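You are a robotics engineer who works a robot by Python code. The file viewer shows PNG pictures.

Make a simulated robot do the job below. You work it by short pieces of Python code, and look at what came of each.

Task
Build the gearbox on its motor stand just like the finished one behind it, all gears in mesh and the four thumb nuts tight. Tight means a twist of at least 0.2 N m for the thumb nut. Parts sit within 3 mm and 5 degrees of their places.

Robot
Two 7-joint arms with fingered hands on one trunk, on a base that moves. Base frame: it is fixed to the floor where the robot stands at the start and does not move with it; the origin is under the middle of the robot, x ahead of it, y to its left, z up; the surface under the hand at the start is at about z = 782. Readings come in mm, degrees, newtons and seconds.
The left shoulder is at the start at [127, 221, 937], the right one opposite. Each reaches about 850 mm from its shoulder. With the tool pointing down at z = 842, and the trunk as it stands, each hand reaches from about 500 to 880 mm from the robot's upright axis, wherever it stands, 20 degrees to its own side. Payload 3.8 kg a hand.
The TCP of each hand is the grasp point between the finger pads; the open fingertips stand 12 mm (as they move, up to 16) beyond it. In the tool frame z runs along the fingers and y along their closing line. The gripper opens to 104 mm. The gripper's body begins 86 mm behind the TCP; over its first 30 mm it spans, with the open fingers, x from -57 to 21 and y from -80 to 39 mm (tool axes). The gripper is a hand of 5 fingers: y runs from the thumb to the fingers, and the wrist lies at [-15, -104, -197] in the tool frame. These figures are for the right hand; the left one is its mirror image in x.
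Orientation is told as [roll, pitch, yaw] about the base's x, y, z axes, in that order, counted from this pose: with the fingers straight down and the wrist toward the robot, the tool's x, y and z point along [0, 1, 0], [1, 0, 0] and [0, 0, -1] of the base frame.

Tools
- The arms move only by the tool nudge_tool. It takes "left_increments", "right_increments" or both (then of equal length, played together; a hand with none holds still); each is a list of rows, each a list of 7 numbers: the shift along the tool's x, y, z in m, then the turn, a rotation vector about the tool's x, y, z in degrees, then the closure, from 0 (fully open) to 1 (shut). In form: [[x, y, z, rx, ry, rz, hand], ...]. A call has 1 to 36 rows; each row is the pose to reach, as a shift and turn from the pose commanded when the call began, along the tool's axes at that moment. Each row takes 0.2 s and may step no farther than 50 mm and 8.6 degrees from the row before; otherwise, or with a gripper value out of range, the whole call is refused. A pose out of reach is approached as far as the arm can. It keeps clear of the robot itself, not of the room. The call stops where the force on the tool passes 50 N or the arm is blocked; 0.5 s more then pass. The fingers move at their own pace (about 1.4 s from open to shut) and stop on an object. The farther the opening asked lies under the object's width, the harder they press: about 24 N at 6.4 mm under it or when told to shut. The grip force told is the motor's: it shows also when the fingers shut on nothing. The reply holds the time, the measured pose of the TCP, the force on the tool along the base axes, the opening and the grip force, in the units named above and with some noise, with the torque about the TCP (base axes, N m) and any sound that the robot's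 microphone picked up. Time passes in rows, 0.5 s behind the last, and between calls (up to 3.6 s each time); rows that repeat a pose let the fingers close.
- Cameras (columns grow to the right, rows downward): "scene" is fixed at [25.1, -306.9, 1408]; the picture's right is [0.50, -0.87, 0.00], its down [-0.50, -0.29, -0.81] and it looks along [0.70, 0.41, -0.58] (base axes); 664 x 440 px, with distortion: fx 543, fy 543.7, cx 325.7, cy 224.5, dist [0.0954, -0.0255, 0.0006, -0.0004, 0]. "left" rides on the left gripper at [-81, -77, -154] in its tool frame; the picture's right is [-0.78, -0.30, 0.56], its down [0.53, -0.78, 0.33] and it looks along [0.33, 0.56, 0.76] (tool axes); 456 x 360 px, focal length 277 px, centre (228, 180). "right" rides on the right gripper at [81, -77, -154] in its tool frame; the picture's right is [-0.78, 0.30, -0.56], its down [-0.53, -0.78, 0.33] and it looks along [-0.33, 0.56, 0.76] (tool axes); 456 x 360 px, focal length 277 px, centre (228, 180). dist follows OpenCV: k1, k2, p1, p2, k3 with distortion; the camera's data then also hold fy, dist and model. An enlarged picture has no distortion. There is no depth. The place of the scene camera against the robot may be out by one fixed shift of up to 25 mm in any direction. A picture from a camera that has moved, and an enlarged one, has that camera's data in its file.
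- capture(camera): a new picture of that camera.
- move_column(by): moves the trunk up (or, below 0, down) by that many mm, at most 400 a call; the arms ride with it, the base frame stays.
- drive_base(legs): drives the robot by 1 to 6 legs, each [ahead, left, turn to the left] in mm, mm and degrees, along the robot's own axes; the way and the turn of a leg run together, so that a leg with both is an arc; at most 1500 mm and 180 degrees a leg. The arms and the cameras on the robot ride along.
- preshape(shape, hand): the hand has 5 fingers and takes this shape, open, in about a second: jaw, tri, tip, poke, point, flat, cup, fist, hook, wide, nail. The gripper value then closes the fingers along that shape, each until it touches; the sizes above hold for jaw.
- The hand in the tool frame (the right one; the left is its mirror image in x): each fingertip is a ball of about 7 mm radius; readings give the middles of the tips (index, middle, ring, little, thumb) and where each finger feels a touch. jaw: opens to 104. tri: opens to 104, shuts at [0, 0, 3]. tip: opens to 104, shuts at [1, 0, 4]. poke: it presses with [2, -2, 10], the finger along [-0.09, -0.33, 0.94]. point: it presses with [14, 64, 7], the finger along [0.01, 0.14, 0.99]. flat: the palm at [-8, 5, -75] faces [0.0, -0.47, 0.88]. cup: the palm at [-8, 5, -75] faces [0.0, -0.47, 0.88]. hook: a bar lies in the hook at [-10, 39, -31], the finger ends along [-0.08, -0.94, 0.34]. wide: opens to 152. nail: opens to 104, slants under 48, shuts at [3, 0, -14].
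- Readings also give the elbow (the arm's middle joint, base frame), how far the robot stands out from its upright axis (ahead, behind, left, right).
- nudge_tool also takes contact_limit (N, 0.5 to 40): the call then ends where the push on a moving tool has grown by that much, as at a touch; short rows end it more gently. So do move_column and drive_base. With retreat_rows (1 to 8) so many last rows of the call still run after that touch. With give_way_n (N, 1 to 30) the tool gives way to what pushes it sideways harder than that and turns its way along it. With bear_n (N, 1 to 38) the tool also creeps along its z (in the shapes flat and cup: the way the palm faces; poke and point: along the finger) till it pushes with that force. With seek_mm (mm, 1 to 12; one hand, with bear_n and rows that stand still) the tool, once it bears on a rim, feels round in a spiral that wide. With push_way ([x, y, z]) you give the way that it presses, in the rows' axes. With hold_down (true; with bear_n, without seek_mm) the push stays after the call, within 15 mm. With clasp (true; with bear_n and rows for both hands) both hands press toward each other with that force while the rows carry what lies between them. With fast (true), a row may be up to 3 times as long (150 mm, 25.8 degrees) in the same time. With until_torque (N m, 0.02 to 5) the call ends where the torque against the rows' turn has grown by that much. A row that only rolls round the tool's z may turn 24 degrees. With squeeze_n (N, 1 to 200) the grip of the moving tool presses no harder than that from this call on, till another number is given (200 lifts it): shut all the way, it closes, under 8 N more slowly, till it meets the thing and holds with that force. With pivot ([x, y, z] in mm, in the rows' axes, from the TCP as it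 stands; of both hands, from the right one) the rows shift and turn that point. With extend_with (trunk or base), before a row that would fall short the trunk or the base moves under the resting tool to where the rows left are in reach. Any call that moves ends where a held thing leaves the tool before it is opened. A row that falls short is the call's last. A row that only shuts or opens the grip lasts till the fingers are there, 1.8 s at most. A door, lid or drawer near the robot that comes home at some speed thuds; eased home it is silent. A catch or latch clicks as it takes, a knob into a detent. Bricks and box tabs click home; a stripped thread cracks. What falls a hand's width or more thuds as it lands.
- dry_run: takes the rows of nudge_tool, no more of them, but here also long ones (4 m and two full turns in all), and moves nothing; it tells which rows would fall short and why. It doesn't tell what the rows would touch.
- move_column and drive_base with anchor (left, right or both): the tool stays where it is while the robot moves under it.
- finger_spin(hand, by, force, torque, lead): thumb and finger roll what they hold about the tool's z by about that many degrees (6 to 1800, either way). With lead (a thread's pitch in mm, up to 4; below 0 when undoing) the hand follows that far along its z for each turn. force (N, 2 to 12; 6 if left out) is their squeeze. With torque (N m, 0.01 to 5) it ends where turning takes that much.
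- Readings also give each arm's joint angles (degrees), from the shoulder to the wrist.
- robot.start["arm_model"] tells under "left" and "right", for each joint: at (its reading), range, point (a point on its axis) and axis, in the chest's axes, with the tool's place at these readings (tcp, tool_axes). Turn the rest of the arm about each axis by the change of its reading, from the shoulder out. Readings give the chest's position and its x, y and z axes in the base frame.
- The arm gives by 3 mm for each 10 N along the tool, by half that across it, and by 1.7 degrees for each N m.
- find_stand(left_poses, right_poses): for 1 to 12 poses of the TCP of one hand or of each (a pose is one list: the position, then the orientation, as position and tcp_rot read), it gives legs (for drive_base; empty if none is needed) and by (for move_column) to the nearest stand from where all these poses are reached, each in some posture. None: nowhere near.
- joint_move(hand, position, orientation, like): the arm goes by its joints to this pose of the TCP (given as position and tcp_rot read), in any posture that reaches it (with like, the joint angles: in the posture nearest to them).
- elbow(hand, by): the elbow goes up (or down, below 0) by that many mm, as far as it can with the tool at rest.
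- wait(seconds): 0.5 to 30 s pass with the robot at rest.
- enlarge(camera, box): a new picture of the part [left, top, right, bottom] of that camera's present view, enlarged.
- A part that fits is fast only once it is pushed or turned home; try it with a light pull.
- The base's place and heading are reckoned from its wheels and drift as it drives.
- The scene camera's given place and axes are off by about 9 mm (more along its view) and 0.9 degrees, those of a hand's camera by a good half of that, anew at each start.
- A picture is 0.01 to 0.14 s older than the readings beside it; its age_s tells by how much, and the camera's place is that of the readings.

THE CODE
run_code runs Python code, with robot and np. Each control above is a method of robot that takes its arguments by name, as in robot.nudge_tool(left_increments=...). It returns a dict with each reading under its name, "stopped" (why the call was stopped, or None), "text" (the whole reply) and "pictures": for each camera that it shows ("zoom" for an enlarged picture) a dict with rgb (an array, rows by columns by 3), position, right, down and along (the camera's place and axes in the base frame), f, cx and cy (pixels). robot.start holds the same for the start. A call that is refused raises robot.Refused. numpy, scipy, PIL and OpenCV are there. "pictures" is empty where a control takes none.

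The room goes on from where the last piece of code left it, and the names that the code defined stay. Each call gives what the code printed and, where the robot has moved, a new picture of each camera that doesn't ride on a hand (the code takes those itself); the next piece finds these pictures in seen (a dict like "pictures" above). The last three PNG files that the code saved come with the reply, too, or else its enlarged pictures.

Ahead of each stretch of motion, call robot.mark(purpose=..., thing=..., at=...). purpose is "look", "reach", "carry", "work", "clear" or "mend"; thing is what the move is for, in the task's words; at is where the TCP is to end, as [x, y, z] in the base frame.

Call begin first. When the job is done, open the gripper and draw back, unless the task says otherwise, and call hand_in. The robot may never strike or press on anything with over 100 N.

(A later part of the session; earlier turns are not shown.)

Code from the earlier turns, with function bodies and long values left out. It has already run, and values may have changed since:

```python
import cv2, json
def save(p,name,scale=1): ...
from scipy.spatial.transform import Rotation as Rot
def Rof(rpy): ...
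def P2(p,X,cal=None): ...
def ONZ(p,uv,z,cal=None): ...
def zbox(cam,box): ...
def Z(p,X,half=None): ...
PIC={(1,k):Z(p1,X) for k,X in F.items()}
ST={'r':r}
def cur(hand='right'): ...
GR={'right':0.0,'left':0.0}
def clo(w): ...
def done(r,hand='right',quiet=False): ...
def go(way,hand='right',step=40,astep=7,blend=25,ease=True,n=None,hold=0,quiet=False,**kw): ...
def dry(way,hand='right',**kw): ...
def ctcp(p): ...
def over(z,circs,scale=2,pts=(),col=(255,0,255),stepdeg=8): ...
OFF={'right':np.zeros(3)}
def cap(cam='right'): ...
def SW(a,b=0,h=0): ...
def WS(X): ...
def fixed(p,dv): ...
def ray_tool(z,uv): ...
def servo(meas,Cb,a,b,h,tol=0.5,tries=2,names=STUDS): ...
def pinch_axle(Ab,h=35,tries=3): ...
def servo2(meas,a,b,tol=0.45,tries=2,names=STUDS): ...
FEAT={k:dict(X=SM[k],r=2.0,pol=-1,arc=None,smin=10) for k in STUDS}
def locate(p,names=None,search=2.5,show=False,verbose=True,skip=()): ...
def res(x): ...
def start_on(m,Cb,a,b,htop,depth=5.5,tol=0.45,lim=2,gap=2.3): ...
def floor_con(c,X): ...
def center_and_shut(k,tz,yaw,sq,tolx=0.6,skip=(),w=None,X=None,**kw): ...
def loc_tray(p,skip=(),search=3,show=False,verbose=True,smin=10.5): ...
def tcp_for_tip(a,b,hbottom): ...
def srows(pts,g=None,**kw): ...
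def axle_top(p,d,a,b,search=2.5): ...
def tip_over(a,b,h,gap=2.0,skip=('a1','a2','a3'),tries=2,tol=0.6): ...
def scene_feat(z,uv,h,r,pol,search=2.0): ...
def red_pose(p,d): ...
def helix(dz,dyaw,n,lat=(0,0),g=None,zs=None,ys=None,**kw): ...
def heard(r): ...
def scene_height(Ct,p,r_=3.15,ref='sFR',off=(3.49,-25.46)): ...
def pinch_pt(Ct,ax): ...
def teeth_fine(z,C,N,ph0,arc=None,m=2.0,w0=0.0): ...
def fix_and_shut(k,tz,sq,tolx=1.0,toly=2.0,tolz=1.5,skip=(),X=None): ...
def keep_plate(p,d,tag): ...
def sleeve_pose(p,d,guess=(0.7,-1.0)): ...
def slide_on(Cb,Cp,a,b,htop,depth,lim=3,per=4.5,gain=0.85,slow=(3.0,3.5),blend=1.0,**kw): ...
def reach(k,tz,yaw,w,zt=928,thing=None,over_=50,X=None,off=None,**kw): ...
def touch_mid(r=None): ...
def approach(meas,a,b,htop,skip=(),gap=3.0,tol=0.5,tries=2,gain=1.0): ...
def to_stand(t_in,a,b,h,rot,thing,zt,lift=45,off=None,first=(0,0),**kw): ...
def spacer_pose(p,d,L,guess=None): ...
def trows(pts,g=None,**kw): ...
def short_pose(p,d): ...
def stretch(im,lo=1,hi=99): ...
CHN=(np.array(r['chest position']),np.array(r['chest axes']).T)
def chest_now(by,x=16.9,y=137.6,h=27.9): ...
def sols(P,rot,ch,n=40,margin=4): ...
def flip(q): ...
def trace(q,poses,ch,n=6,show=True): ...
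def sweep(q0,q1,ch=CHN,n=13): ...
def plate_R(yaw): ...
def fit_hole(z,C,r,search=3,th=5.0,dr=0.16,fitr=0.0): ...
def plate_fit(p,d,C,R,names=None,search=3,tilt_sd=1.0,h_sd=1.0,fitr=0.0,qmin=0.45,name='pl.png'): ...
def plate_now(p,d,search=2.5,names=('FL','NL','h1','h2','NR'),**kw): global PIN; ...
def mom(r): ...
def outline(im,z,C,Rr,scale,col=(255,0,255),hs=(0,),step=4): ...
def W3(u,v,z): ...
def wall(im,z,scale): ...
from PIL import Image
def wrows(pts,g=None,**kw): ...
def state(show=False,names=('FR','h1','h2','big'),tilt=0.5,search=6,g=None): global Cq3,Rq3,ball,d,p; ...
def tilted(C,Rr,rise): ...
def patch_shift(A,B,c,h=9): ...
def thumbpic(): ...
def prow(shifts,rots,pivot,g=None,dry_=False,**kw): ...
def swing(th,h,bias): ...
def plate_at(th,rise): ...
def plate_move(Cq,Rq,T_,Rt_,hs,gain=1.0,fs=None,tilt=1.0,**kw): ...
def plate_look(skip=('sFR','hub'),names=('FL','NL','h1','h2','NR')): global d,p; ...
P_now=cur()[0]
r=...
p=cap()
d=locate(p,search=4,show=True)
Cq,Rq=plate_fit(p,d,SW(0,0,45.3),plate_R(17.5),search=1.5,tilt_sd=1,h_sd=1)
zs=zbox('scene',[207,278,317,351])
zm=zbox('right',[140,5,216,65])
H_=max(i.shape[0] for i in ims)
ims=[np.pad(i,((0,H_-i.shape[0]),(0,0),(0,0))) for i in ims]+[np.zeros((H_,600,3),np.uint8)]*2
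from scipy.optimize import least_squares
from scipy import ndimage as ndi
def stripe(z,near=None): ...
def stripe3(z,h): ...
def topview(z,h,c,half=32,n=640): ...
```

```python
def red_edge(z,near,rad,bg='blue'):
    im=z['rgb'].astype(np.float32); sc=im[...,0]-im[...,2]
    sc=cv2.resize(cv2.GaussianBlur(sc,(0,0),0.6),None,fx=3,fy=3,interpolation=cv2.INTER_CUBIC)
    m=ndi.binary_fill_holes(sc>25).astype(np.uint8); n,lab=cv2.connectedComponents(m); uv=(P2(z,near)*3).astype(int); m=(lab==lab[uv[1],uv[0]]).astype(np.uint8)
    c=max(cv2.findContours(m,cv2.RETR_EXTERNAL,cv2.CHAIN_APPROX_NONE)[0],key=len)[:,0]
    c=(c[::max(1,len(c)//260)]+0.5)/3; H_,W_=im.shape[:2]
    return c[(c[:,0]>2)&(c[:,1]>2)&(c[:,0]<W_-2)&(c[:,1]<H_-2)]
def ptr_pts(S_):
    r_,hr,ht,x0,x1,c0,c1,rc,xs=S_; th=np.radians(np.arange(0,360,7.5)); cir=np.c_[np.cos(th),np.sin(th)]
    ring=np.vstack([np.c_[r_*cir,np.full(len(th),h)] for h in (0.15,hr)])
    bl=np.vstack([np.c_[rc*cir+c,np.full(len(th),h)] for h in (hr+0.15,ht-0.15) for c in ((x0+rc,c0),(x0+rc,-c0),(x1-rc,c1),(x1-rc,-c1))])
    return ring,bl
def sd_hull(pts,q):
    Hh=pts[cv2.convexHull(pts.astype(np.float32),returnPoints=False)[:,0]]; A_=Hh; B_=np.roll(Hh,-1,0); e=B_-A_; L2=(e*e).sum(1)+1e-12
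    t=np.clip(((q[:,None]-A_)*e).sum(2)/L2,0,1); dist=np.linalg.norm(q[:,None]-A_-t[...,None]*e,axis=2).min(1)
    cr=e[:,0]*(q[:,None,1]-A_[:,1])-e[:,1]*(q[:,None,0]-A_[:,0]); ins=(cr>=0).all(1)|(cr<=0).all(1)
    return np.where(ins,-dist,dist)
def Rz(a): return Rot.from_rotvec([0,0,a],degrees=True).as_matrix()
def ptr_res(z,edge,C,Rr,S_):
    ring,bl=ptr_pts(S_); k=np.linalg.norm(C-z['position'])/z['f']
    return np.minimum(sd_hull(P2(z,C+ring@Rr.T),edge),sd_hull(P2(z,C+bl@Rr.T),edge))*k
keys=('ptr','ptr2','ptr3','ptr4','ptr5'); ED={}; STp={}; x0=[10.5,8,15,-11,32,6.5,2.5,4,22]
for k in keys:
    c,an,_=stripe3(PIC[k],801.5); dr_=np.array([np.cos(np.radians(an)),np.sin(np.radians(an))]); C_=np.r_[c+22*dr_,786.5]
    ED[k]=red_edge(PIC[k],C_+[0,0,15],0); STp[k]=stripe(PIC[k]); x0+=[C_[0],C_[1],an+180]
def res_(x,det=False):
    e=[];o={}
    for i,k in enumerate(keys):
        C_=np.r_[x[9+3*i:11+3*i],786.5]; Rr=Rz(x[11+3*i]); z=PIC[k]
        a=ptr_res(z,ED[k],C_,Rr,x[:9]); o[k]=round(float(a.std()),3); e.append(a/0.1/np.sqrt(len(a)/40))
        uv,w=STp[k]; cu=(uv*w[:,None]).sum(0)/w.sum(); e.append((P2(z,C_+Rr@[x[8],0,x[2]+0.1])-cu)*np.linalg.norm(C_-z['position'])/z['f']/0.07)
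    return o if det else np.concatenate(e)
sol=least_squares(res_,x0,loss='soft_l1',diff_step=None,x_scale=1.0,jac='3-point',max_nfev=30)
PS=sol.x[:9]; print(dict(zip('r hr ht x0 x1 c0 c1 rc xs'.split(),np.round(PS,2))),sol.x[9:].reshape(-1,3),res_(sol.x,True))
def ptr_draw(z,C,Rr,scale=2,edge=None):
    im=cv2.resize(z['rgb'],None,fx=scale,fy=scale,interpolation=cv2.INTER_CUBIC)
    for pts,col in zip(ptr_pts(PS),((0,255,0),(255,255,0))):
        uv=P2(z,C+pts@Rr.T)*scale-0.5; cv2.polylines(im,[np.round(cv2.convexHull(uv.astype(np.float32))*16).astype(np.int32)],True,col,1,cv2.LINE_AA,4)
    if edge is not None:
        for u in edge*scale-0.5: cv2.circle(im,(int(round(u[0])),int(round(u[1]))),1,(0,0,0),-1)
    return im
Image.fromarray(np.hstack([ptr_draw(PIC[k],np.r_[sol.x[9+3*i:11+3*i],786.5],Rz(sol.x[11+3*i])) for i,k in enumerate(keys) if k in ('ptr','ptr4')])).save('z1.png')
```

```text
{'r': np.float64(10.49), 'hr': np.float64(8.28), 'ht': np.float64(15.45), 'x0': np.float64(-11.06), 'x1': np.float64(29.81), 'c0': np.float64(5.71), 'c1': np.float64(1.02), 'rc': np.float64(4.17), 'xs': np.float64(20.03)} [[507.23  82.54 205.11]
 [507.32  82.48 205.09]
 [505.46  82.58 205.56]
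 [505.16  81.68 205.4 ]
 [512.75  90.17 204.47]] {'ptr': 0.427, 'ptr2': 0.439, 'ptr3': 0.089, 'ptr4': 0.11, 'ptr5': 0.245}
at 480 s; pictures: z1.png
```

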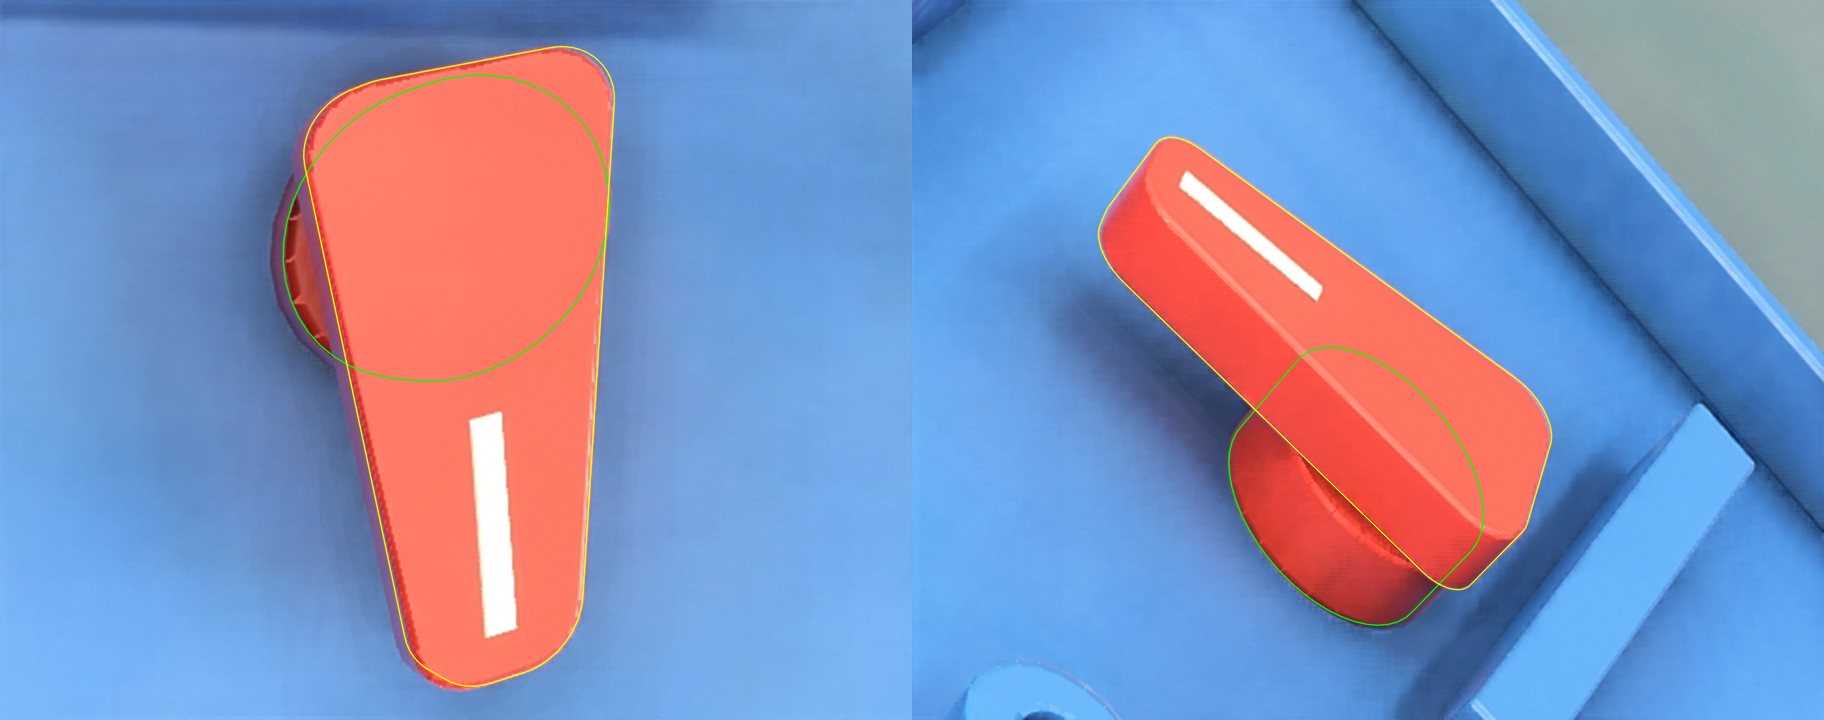

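```python
q=ST['r']['right_joint angles']; print(q)
Pp=np.array([499.,80,0]); H_=SW(-49.12,0,0)
for yp in (-64.6,):
    qq=trace(q,[('mid',[497,240,935],[0,0,-25]),('over',Pp+[0,0,850],[0,0,yp]),('down',Pp+[0,0,802],[0,0,yp]),('up',Pp+[0,20,880],[0,0,yp]),('hub',[H_[0],H_[1],935],[0,0,17.5]),('on',[H_[0],H_[1],907],[0,0,17.5])],CHN,n=5)
    dry([([497,240,935],-25),(Pp+[0,0,850],yp),(Pp+[0,0,802],yp)])
```

```text
[80.5, 16.3, -62.7, 101.3, 35.2, -106.9, 72.8]
mid          [ 111.   38.  -97.  117.   69. -110.  128.] elbow [ 462.  -52. 1152.] err 0.1
over         [ 112.   57. -114.  126.   74. -110.  159.] elbow [ 438. -150. 1133.] err 0.4
down         [ 107.   55. -117.  123.   69. -105.  161.] elbow [ 444. -140. 1117.] err 0.2
up           [ 119.   53. -116.  124.   81. -110.  160.] elbow [ 443. -131. 1160.] err 0.4
hub          [ 121.   29. -107.  109.   67.  -78.   94.] elbow [ 454.  -15. 1192.] err 0.2
on           [ 118.   29. -109.  109.   63.  -76.   96.] elbow [ 457.  -10. 1181.] err 0.1
every row is in reach
right fingertips at the last pose, as now bent (base frame): [[523.0, 54.0, 798.0], [507.0, 47.0, 798.0], [475.0, 76.0, 857.0], [465.0, 72.0, 864.0], [486.0, 111.0, 799.0]]
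at 480 s; pictures: scene
```

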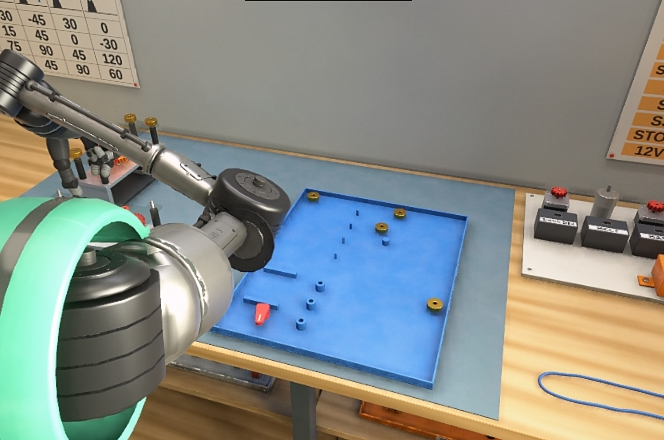

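```python
yp=-64.8; Tp=np.array([499.,80,786.5+12.3+3.0])+[-1,-2.5,-0.7]
robot.mark(purpose="reach",thing="pointer",at=Tp.tolist())
r=done(robot.preshape(shape='tip',hand='right')); GR['right']=0.0
r=go([([495,250,940],[0,0,-22],clo(66)),(Tp+[0,8,75],[0,0,yp],clo(40)),(Tp+[0,0,42],[0,0,yp],clo(36))],blend=35)
print(r['right_joint angles'],r['right_fingertips'])
p=cap(); print(OFF); save(p,'r.png',2)
```

```text
t 481.2 P [487.7, 397.1, 945.5] rot [0.0, 0.3, 17.9] F [0.0, -1.5, -0.9] M [-0.03, 0.0, -0.01] w 103.9 g 0.0 stop None [] {}
t 484.8 P [497.9, 76.8, 844.0] rot [-0.4, -0.1, -64.4] F [1.0, -0.9, -0.7] M [0.01, 0.0, 0.02] w 35.1 g 0.1 stop None ["right joints allow a turn about the tool's z of: [10.0, -60.0]"] {"right joints allow a turn about the tool's z of": [10.0, -60.0]}
[114.4, 56.7, -117.3, 125.4, 74.6, -107.9, 159.3] [[1.1, 24.0, 4.2], [-9.5, -4.4, -46.4], [-25.4, -6.8, -54.8], [-36.1, -7.8, -62.1], [0.7, -26.1, 2.9]]
{'right': array([-3.19, -1.11,  0.05])}
at 485 s; pictures: scene, r.png
```

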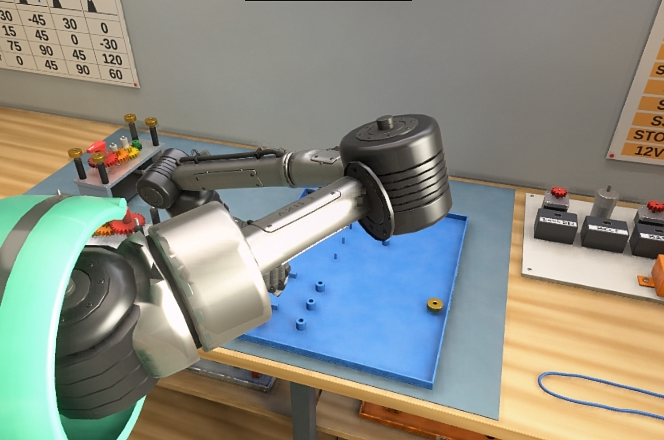

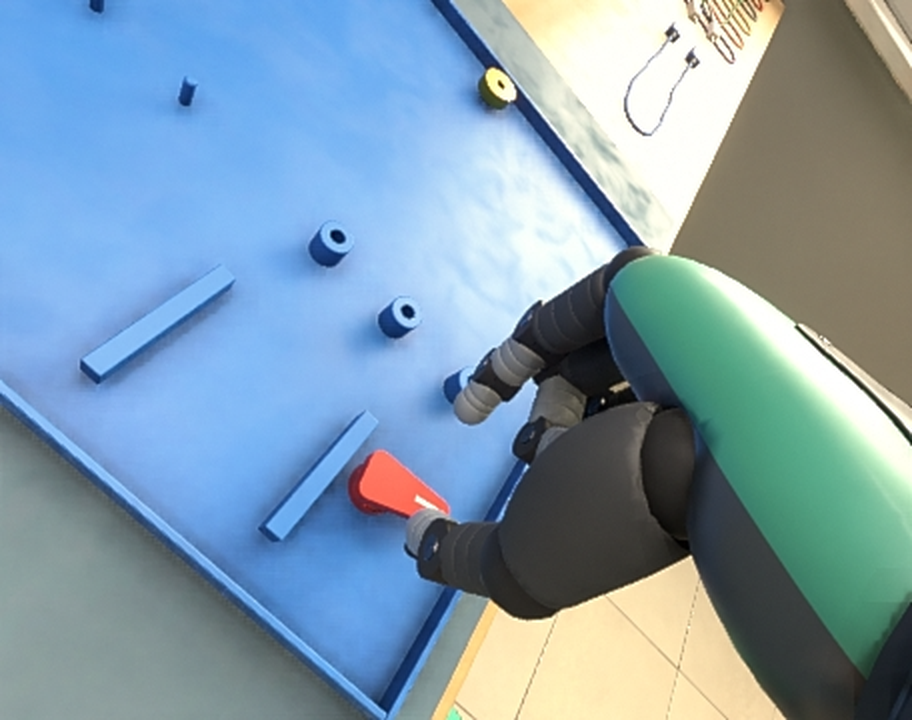

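```python
PS=np.array([10.5,8.15,15.3,-11.05,29.9,5.8,1.1,4.1,20.0])
def ptr_edges(z,C,Rr,search=2.5,chan='rb',minstep=35):
    """search across the model's outline for the red-to-other step"""
    im=cv2.GaussianBlur(z['rgb'].astype(np.float32),(0,0),0.7); k=np.linalg.norm(C-z['position'])/z['f']
    ring,bl=ptr_pts(PS); hulls=[P2(z,C+x@Rr.T) for x in (ring,bl)]; out=[]
    for i,hh in enumerate(hulls):
        Hh=hh[cv2.convexHull(hh.astype(np.float32),returnPoints=False)[:,0]]; Hh=np.vstack([Hh,Hh[:1]]); s_=np.r_[0,np.cumsum(np.linalg.norm(np.diff(Hh,axis=0),axis=1))]
        ss=np.arange(0,s_[-1],0.7/k); f=lambda t:np.c_[np.interp(t%s_[-1],s_,Hh[:,0]),np.interp(t%s_[-1],s_,Hh[:,1])]
        q=f(ss); t=f(ss+0.3/k)-f(ss-0.3/k); n=np.c_[t[:,1],-t[:,0]]; n/=np.linalg.norm(n,axis=1)[:,None]; n*=np.sign(((q-Hh.mean(0))*n).sum(1))[:,None]
        ok=sd_hull(hulls[1-i],q)*k>0.4; ts=np.arange(-search,search+1e-6,0.04)/k
        for q0,n0 in zip(q[ok],n[ok]):
            uv=q0+ts[:,None]*n0
            if (uv<3).any() or (uv[:,0]>im.shape[1]-3).any() or (uv[:,1]>im.shape[0]-3).any(): continue
            c=np.stack([ndi.map_coordinates(im[...,m],[uv[:,1]-0.5,uv[:,0]-0.5],order=1) for m in range(3)],-1)
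            sc=c[:,0]-(c[:,1]+c[:,2])/2; g=sc[:-8]-sc[8:]; j=g.argmax()
            if g[j]<minstep or j<2 or j>len(g)-3: continue
            o=c[min(j+14,len(c)-1)]
            if chan=='rb' and o[2]-o[0]<25: continue
            out.append(uv[j+4])
    return np.array(out)
def ptr_fit(p,C,Rr,d=None,searches=(4,1.5,0.8),z_sd=0.5,tilt_sd=0.3,chan='rb',half=40,name='z1.png'):
    z=Z(p,C+Rr@[5,0,8],half=half); z=z if d is None else fixed(z,d); C0,R0_=C.copy(),Rr.copy(); x=np.zeros(6)
    mk=lambda x:(C0+x[:3],Rot.from_rotvec(x[3:],degrees=True).as_matrix()@R0_)
    for se in searches:
        e=ptr_edges(z,*mk(x),search=se,chan=chan)
        x=least_squares(lambda x:np.r_[ptr_res(z,e,*mk(x),PS)/0.12,x[:2]/5,x[2]/z_sd*3,x[3:5]/tilt_sd*3,x[5]/5],x,loss='soft_l1' if se>1 else 'cauchy',jac='3-point',diff_step=None).x
    C,Rr=mk(x); a=ptr_res(z,e,C,Rr,PS); print('pointer moved',x,'n',len(e),'mad %.2f'%np.median(abs(a)),'dir %.1f'%np.degrees(np.arctan2(Rr[1,0],Rr[0,0])))
    Image.fromarray(ptr_draw(z,C,Rr,edge=e)).save(name); return C,Rr
Cpt=np.r_[ONZ(p,np.array([385,480])/2,801.8)[:2],786.5]; print(Cpt)
Cpt,Rpt=ptr_fit(p,Cpt,Rz(205),z_sd=1.0)
T_,Rt_=ctcp(p); print(Cpt,'in tool',Rt_.T@(Cpt+[0,0,12.3]-T_),'axis in tool',Rt_.T@Rpt[:,0])
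```

```text
[504.98  82.19 786.5 ]
pointer moved [-0.78  1.32  4.39  1.75 -3.77  1.37] n 130 mad 0.04 dir -153.6
[504.2   83.51 790.89] in tool [ 5.64 -3.55 40.72] axis in tool [-1.    0.    0.08]
at 485 s; pictures: z1.png
```

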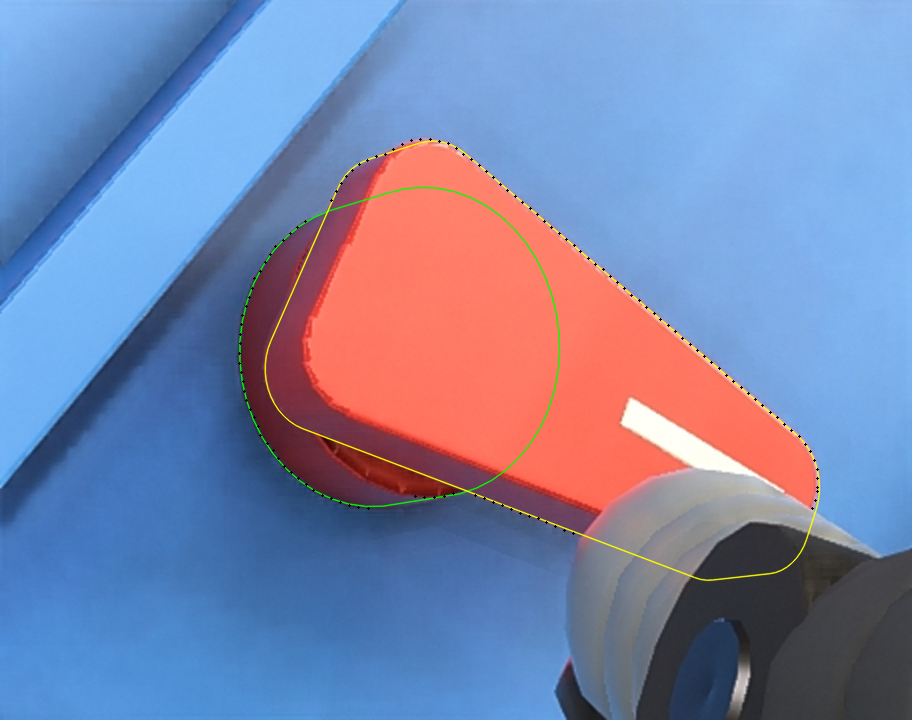

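```python
PIC['ptr6']=Z(p,np.array([500,80,796.]),half=40)
keys=('ptr','ptr2','ptr3','ptr4','ptr6'); poses=[sol.x[9+3*i:12+3*i] for i in range(4)]+[np.array([502.5,84.3,205.5])]
x=np.r_[PS,np.concatenate(poses),np.zeros(5)]
for se in (2.5,1.2):
    PS=x[:9].copy(); ED={k:ptr_edges(PIC[k],np.r_[x[9+3*i:11+3*i],786.5+x[24+i]],Rz(x[11+3*i]),search=se) for i,k in enumerate(keys)}
    def res_(x,det=False):
        e=[x[24:]/0.5];o={}
        for i,k in enumerate(keys):
            C_=np.r_[x[9+3*i:11+3*i],786.5+x[24+i]]; Rr=Rz(x[11+3*i]); z=PIC[k]
            a=ptr_res(z,ED[k],C_,Rr,x[:9]); o[k]=(len(a),round(float(np.median(abs(a))),3)); e.append(a/0.1)
            if k!='ptr6':
                uv,w=STp[k]; cu=(uv*w[:,None]).sum(0)/w.sum(); e.append((P2(z,C_+Rr@[x[8],0,x[2]+0.1])-cu)*np.linalg.norm(C_-z['position'])/z['f']/0.04)
        return o if det else np.concatenate(e)
    x=least_squares(res_,x,loss='soft_l1',jac='3-point',max_nfev=25).x
    print(dict(zip('r hr ht x0 x1 c0 c1 rc xs'.split(),np.round(x[:9],2).tolist())),x[9:24].reshape(-1,3),x[24:],res_(x,True))
PS=x[:9].copy()
Image.fromarray(np.hstack([ptr_draw(PIC[k],np.r_[x[9+3*i:11+3*i],786.5+x[24+i]],Rz(x[11+3*i])) for i,k in enumerate(keys) if k in ('ptr','ptr6')])).save('z1.png')
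Cpt=np.r_[x[21:23],786.5]; Rpt=Rz(x[23])
print(Cpt,'in tool',Rt_.T@(Cpt+[0,0,12.3]-T_),'axis in tool',Rt_.T@Rpt[:,0])
```

```text
{'r': 10.92, 'hr': 8.27, 'ht': 15.09, 'x0': -11.0, 'x1': 30.02, 'c0': 5.57, 'c1': 1.1, 'rc': 4.54, 'xs': 20.12} [[507.19  82.84 205.21]
 [507.16  82.92 205.15]
 [505.68  82.37 205.7 ]
 [505.06  82.92 205.34]
 [503.03  80.67 204.82]] [ 0.07  0.42  0.55 -0.5  -0.56] {'ptr': (124, 0.041), 'ptr2': (98, 0.028), 'ptr3': (174, 0.031), 'ptr4': (191, 0.026), 'ptr6': (32, 0.03)}
{'r': 10.91, 'hr': 8.26, 'ht': 15.11, 'x0': -11.0, 'x1': 30.02, 'c0': 5.58, 'c1': 1.1, 'rc': 4.53, 'xs': 20.12} [[507.2   82.84 205.21]
 [507.16  82.91 205.17]
 [505.67  82.41 205.66]
 [505.05  82.96 205.32]
 [503.04  80.82 204.25]] [ 0.04  0.37  0.5  -0.53 -0.35] {'ptr': (122, 0.04), 'ptr2': (103, 0.035), 'ptr3': (174, 0.036), 'ptr4': (193, 0.027), 'ptr6': (124, 0.023)}
[503.04  80.82 786.5 ] in tool [ 3.45 -1.63 45.12] axis in tool [-1.   -0.03  0.01]
at 485 s; pictures: z1.png
```

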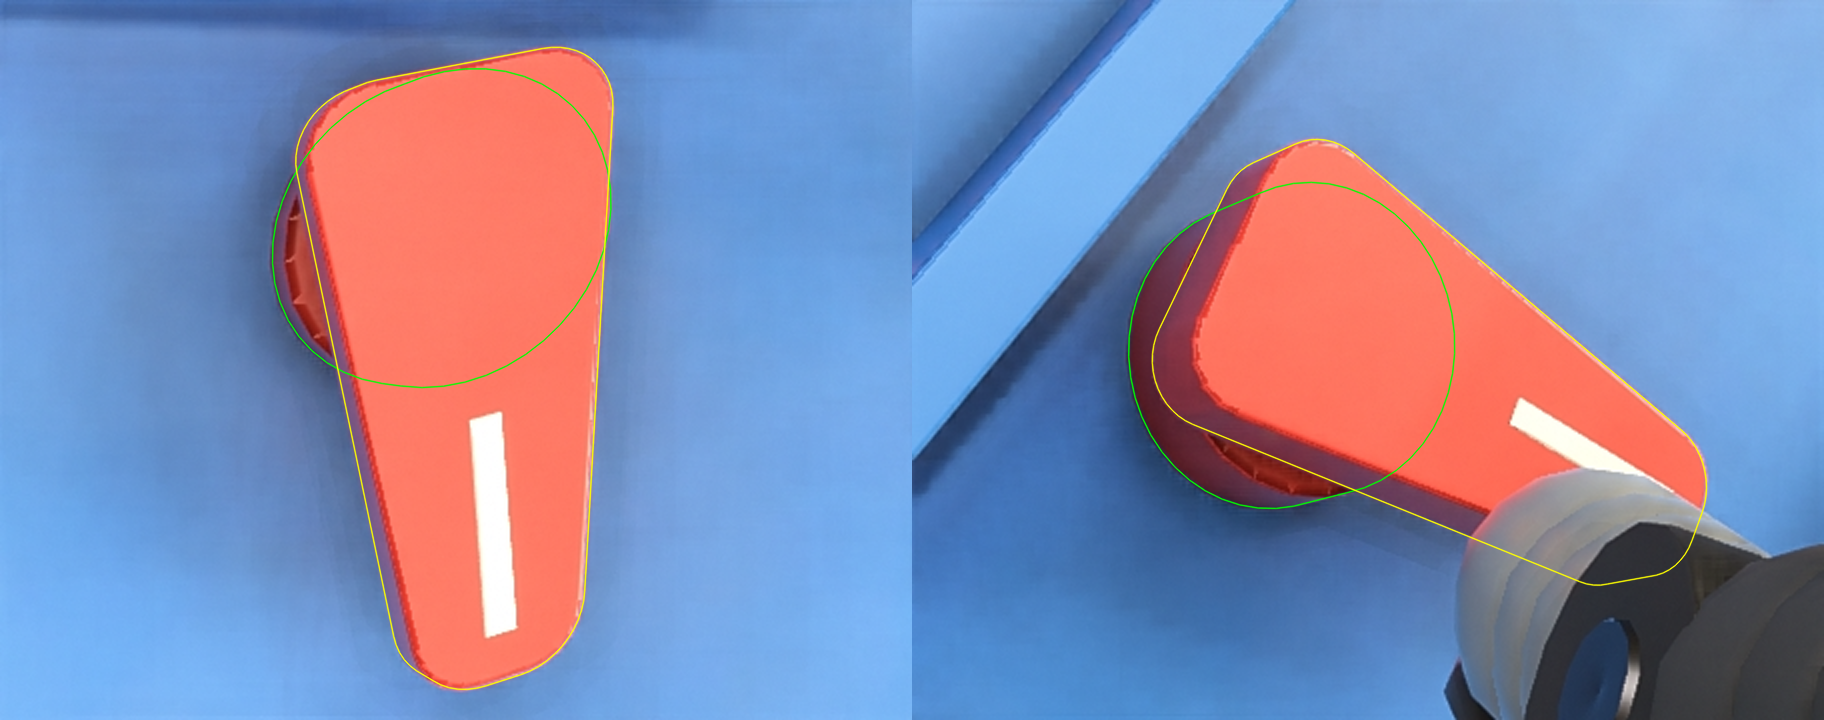

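```python
r=trows([(1,-0.4,4,clo(34)),(2.2,-0.9,13,clo(32)),(2.5,-1,23,clo(31)),(2.5,-1,32,clo(31)),(2.5,-1,38,clo(31)),(2.5,-1,40.6,clo(31)),(2.5,-1,41.6,clo(31))],contact_limit=3)
print(r['right_fingertips'])
p=cap(); Cpt,Rpt=ptr_fit(p,Cpt,Rpt,z_sd=0.3,tilt_sd=0.1,half=45)
T_,Rt_=ctcp(p); print(Cpt,'in tool',Rt_.T@(Cpt+[0,0,12.6]-T_),'axis in tool',Rt_.T@Rpt[:,0])
```

```text
t 486.9 P [500.8, 79.4, 801.2] rot [-0.4, -0.1, -64.4] F [-0.6, 0.6, -0.4] M [-0.02, 0.02, -0.04] w 31.7 g 0.0 stop None ["right joints allow a turn about the tool's z of: [10.0, -320.0]"] {"right joints allow a turn about the tool's z of": [10.0, -320.0]}
[[-0.1, 21.9, 4.2], [-9.5, -4.4, -46.4], [-25.4, -6.8, -54.8], [-35.8, -7.2, -61.8], [0.0, -21.8, 2.5]]
pointer moved [ 0.24  0.69 -0.01 -0.   -0.    0.03] n 104 mad 0.00 dir -155.7
[503.28  81.51 786.49] in tool [ 0.89 -0.41  3.72] axis in tool [-1.   -0.03  0.01]
at 487 s; pictures: scene, z1.png
```

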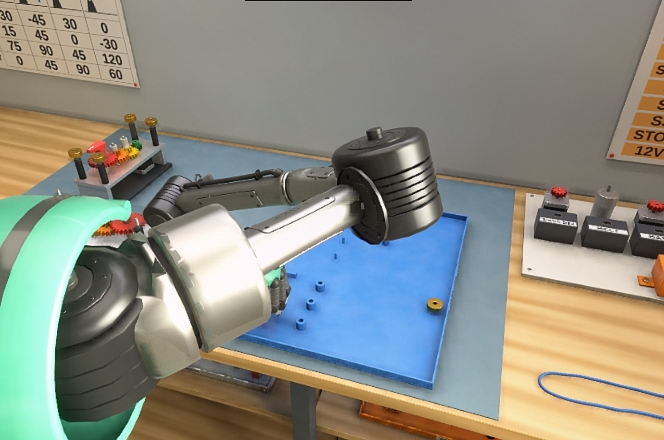

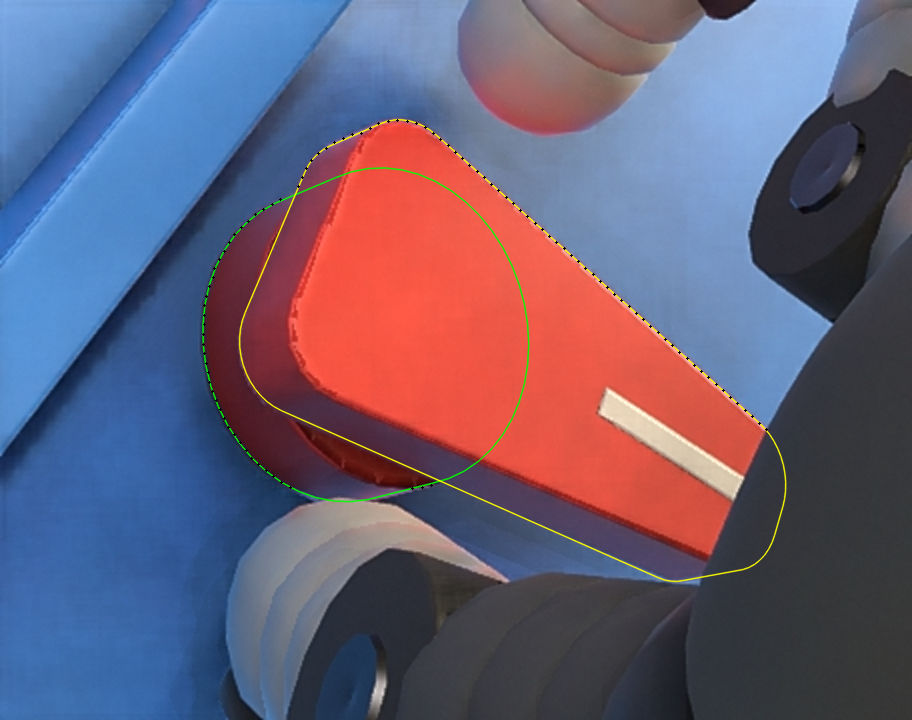

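```python
r=trows([(0,0,0.8,1.0),(0,0,0.8,1.0)],squeeze_n=4); print(r['right_fingertips'])
H_=SW(-49.12,0.07,54.3)
robot.mark(purpose="carry",thing="pointer",at=(H_+[0,0,7.5]).tolist())
r=trows([(0,0,-3),(0,0,-12),(0,0,-26),(0,0,-36),(0,0,-40)]); heard(r)
Tin0=Rt_.T@(Cpt-T_)-[0,0,0.8]; Rin0=Rt_.T@Rpt
p=cap(); T_,Rt_=ctcp(p)
Cpt,Rpt=ptr_fit(p,T_+Rt_@Tin0,Rt_@Rin0,searches=(2.5,1.2,0.8),z_sd=0.5,tilt_sd=1.5,half=45)
PTR=(Rt_.T@(Cpt-T_),Rt_.T@Rpt); print('before',Tin0,'now',PTR[0],'axis',PTR[1][:,0],'up',PTR[1][:,2])
```

```text
t 488.5 P [500.3, 79.6, 800.5] rot [-0.4, -0.1, -64.4] F [0.0, -0.6, 1.1] M [0.01, 0.01, 0.04] w 18.8 g 3.9 stop None ["right joints allow a turn about the tool's z of: [10.0, -320.0]"] {'right_touch': [[1.1, 10.3, 5.6], None, None, None, [0.6, -9.4, 3.8]], "right joints allow a turn about the tool's z of": [10.0, -320.0]}
[[0.4, 13.7, 2.8], [-8.9, -4.4, -53.7], [-25.0, -6.8, -60.9], [-36.0, -8.0, -66.5], [0.1, -15.7, 3.1]]
t 489.8 P [500.3, 78.3, 841.3] rot [-0.4, -0.1, -64.4] F [-0.1, 0.2, -0.3] M [-0.02, -0.02, 0.01] w 18.5 g 3.9 stop None ["right joints allow a turn about the tool's z of: [10.0, -320.0]"] {'right_touch': [[1.1, 10.3, 4.7], None, None, None, [0.8, -9.1, 3.6]], "right joints allow a turn about the tool's z of": [10.0, -320.0]}
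[]
pointer moved [ 0.42 -0.73  0.01  0.13 -0.28 -1.33] n 79 mad 0.04 dir -157.0
before [ 1.   -0.41 15.52] now [ 1.05  0.44 15.51] axis [-1.   -0.06  0.01] up [-0.01 -0.   -1.  ]
at 490 s; pictures: scene, z1.png
```

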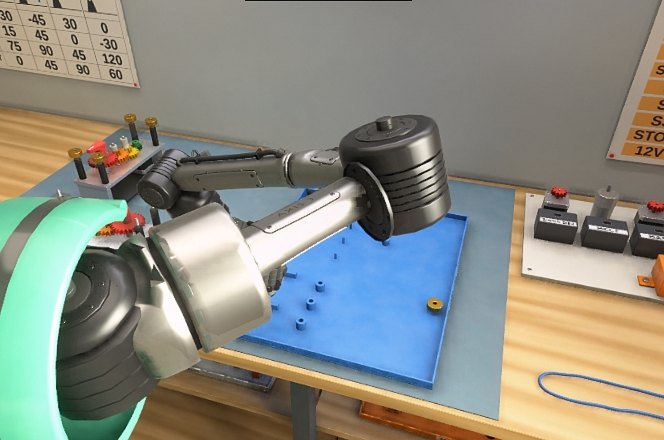

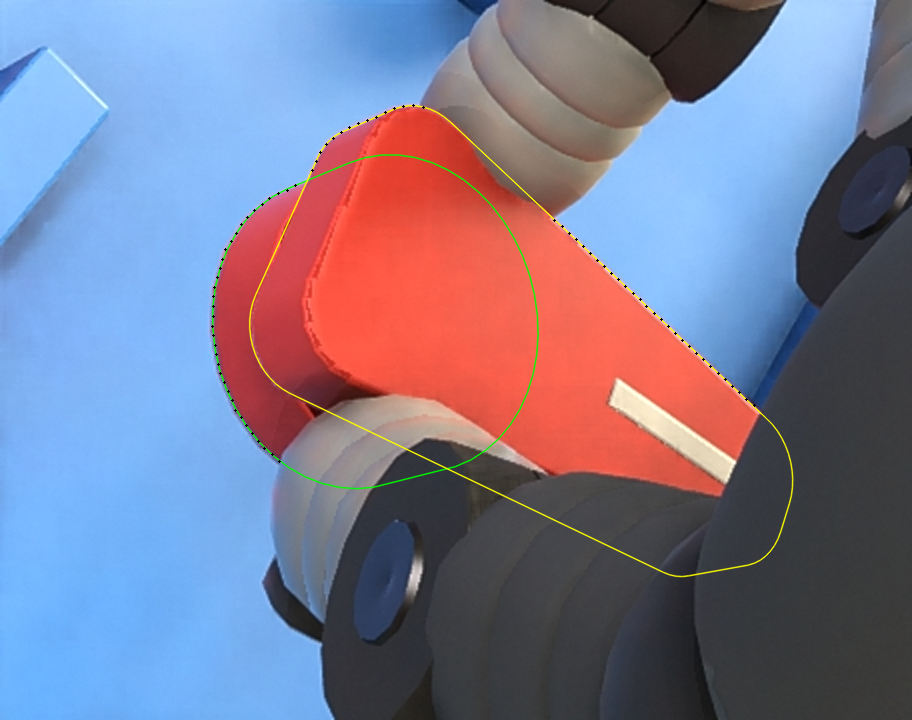

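```python
yh=-64.4+(157.0-72.5); rot=[0,0.2,yh]
Tn=SW(-49.12,0.07,54.3+13)-Rof(rot)@PTR[0]+np.array([-1.5,-2.2,-0.8]); print(Tn)
P_now=cur()[0]
way=[(P_now+[0,40,70],[0,0,-55]),(np.array([503,250,945.]),[0,0,-5]),(np.array([Tn[0],Tn[1],Tn[2]+12]),rot),(Tn,rot)]
r=go(way,blend=30); heard(r); print(r['right_joint angles'])
p=cap(); d=locate(p,search=4,show=True); print(OFF)
T_,Rt_=ctcp(fixed(p,d))
save(p,'r.png',2)
print('ring bottom',WS(T_+Rt_@PTR[0]))
z=fixed(Z(p,T_+Rt_@PTR[0],half=50),d); Image.fromarray(ptr_draw(z,T_+Rt_@PTR[0],Rt_@PTR[1])).save('z1.png')
```

```text
[501.94 348.64 927.65]
t 493.4 P [503.1, 350.9, 929.7] rot [0.0, 0.1, 19.7] F [0.1, 0.3, 0.0] M [0.0, -0.02, -0.01] w 18.5 g 4.2 stop None ["right joints allow a turn about the tool's z of: [130.0, -210.0]"] {'right_touch': [[0.9, 10.0, 4.6], None, None, None, [1.2, -9.9, 3.6]], "right joints allow a turn about the tool's z of": [130.0, -210.0]}
[]
[119.9, 30.4, -106.5, 109.8, 65.7, -77.0, 91.9]
locate [ 0.01  0.04  0.03 -0.45 -0.27  0.3 ] {'sFL': 0.0, 'sFR': 0.03, 'sNR': 0.03}
{'right': array([-1.16, -2.36, -0.35])}
ring bottom [-47.05   1.57  68.9 ]
at 493 s; pictures: scene, loc.png, r.png, z1.png
```

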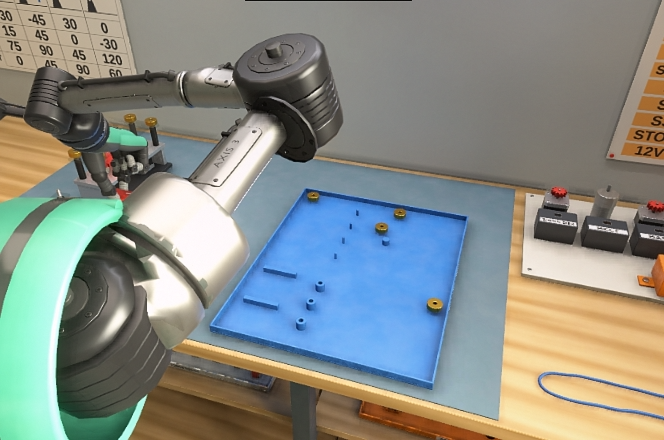

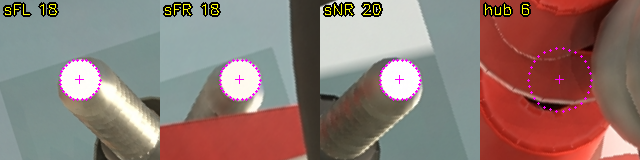

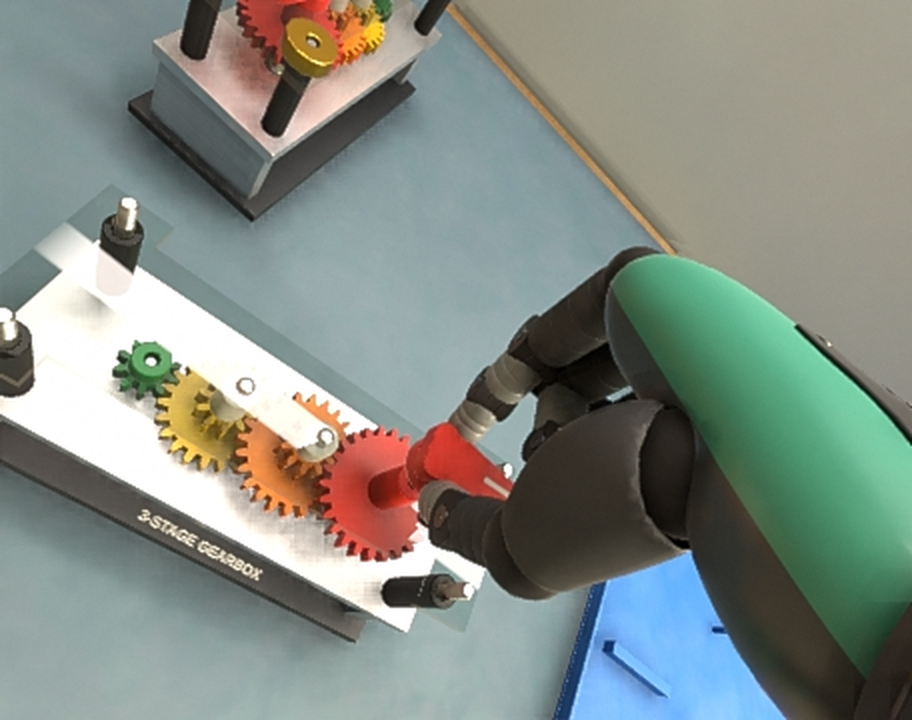

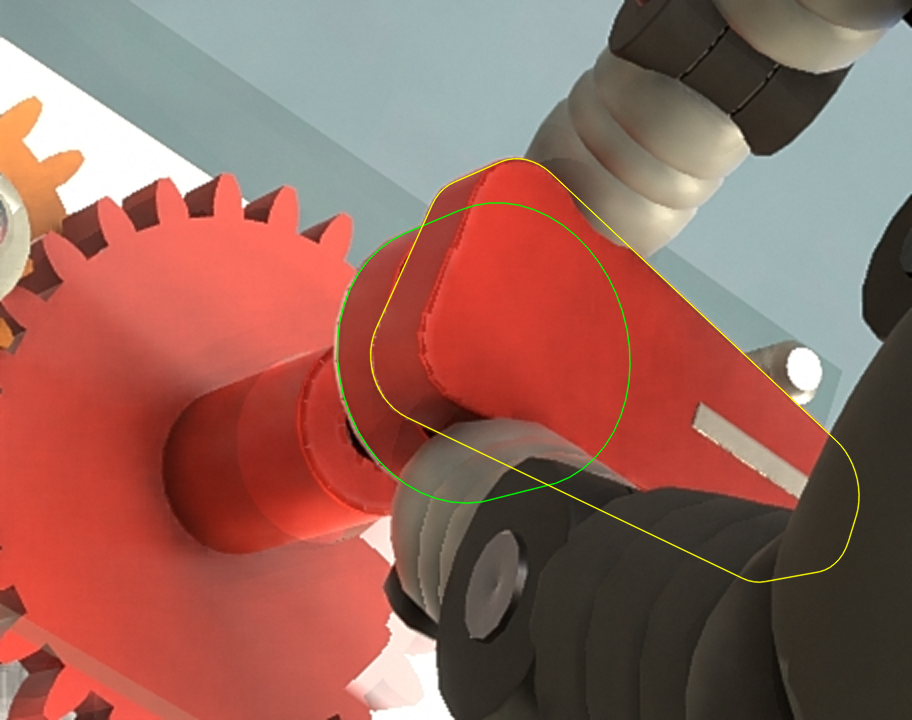

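```python
def ptr_now(p,d,upd=True):
    global PTR
    T_,Rt_=ctcp(fixed(p,d)); C,Rr=ptr_fit(p,T_+Rt_@PTR[0],Rt_@PTR[1],d=d,searches=(1.0,0.7),z_sd=0.1,tilt_sd=0.15,chan='any',half=50)
    if upd: PTR=(Rt_.T@(C-T_),Rt_.T@Rr)
    print('in tool',Rt_.T@(C-T_),'ring bottom',WS(C),'tilt',np.degrees(Rr[:2,2])); return Rr,C
z=fixed(Z(p,H_,half=30),d); Image.fromarray(over(z,[(H_,7.5),(H_,3.15),(SW(-49.12,0.07,45.3),8.15)],stepdeg=6)).save('z2.png')
Rr,C=ptr_now(p,d); B=WS(C); e=np.array([-49.12,0.07])-B[:2]; dz_=B[2]-54.3-5
r=srows([(0.7*e[0],0.7*e[1],-1),(e[0],e[1],-3.5),(e[0],e[1],-dz_+2.5),(e[0],e[1],-dz_)])
p=cap(); d=locate(p,skip=('hub',),search=3,show=True); Rr,C=ptr_now(p,d)
```

```text
pointer moved [-0.05  0.11 -0.   -0.    0.    0.13] n 63 mad 0.03 dir -72.8
in tool [ 1.17  0.42 15.51] ring bottom [-46.93   1.55  68.9 ] tilt [ 0.45 -0.73]
t 494.5 P [502.8, 347.1, 918.9] rot [0.0, 0.0, 19.7] F [-0.1, 1.0, 0.2] M [0.01, 0.01, 0.03] w 18.5 g 4.0 stop None ["right joints allow a turn about the tool's z of: [120.0, -220.0]"] {'right_touch': [[0.8, 10.2, 5.4], None, None, None, [0.8, -10.3, 4.3]], "right joints allow a turn about the tool's z of": [120.0, -220.0]}
locate [ 0.    0.05  0.04 -0.01 -0.1   0.17] {'sFL': 0.01, 'sFR': 0.05, 'sNR': 0.04}
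pointer moved [ 0.01  0.   -0.    0.   -0.    0.09] n 53 mad 0.02 dir -72.7
in tool [ 1.17  0.43 15.51] ring bottom [-50.14   0.61  58.82] tilt [ 0.41 -0.66]
at 495 s; pictures: scene, z2.png, loc.png, z1.png
```

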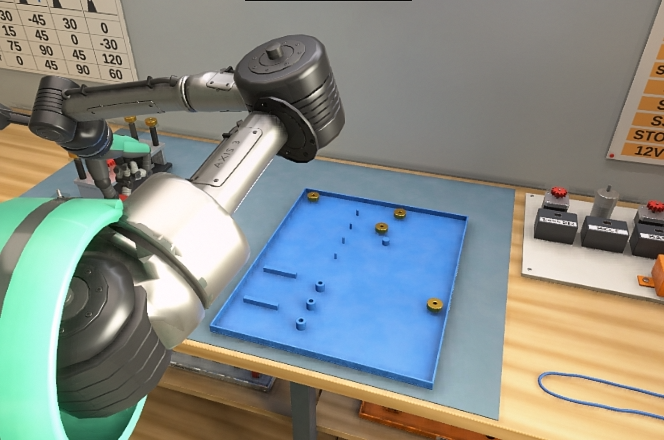

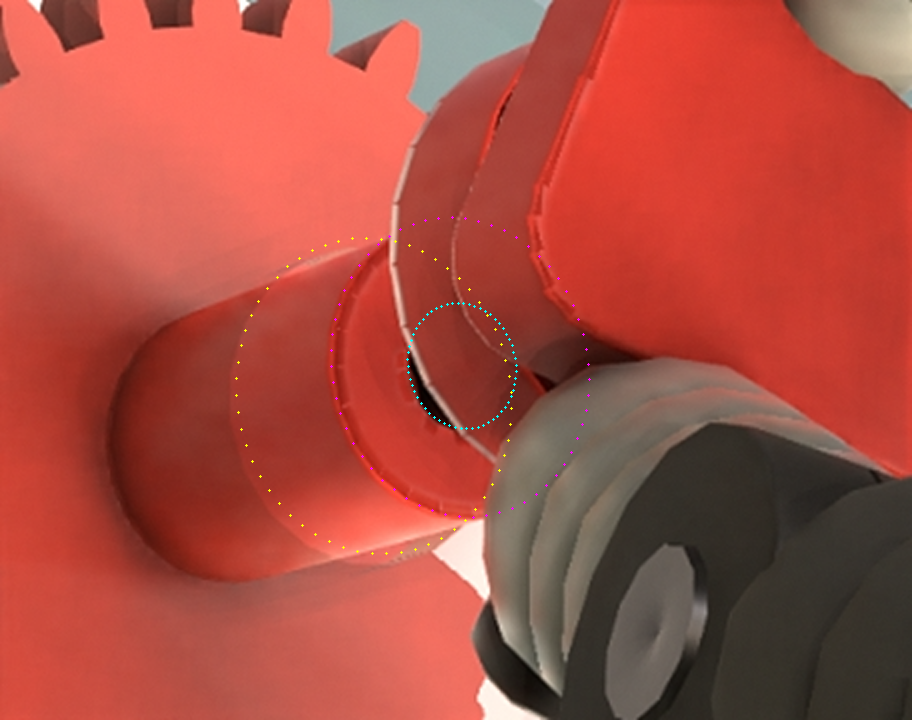

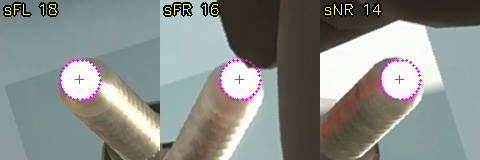

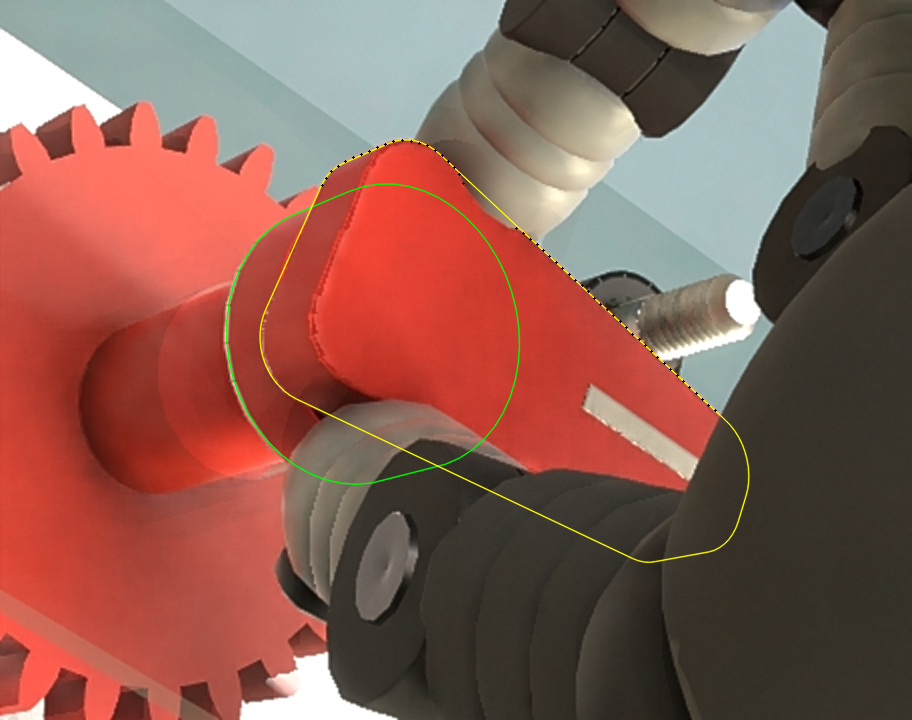

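```python
B=WS(C); e=0.85*(np.array([-49.12,0.07])-B[:2]); dz_=B[2]-54.3-1.8
r=srows([(e[0],e[1],-0.3),(e[0],e[1],-dz_*0.6),(e[0],e[1],-dz_)],squeeze_n=2.2)
p=cap(); d=locate(p,skip=('hub',),search=3,show=True); Rr,C=ptr_now(p,d)
```

```text
t 495.5 P [502.3, 348.8, 916.2] rot [0.0, 0.0, 19.7] F [0.1, -0.8, -0.5] M [0.01, -0.03, 0.0] w 15.5 g 2.0 stop None ["right joints allow a turn about the tool's z of: [120.0, -220.0]"] {'right_touch': [[1.3, 9.9, 5.6], None, None, None, [1.0, -9.7, 4.2]], "right joints allow a turn about the tool's z of": [120.0, -220.0]}
locate [-0.03  0.02  0.08  0.45  0.39  0.58] {'sFL': 0.01, 'sNR': 0.01}
pointer moved [-0.33  0.27 -0.   -0.   -0.   -1.61] n 56 mad 0.03 dir -74.4
in tool [ 1.54  0.21 15.51] ring bottom [-48.79  -0.6   55.32] tilt [ 0.4  -0.63]
at 496 s; pictures: scene, loc.png, z1.png
```

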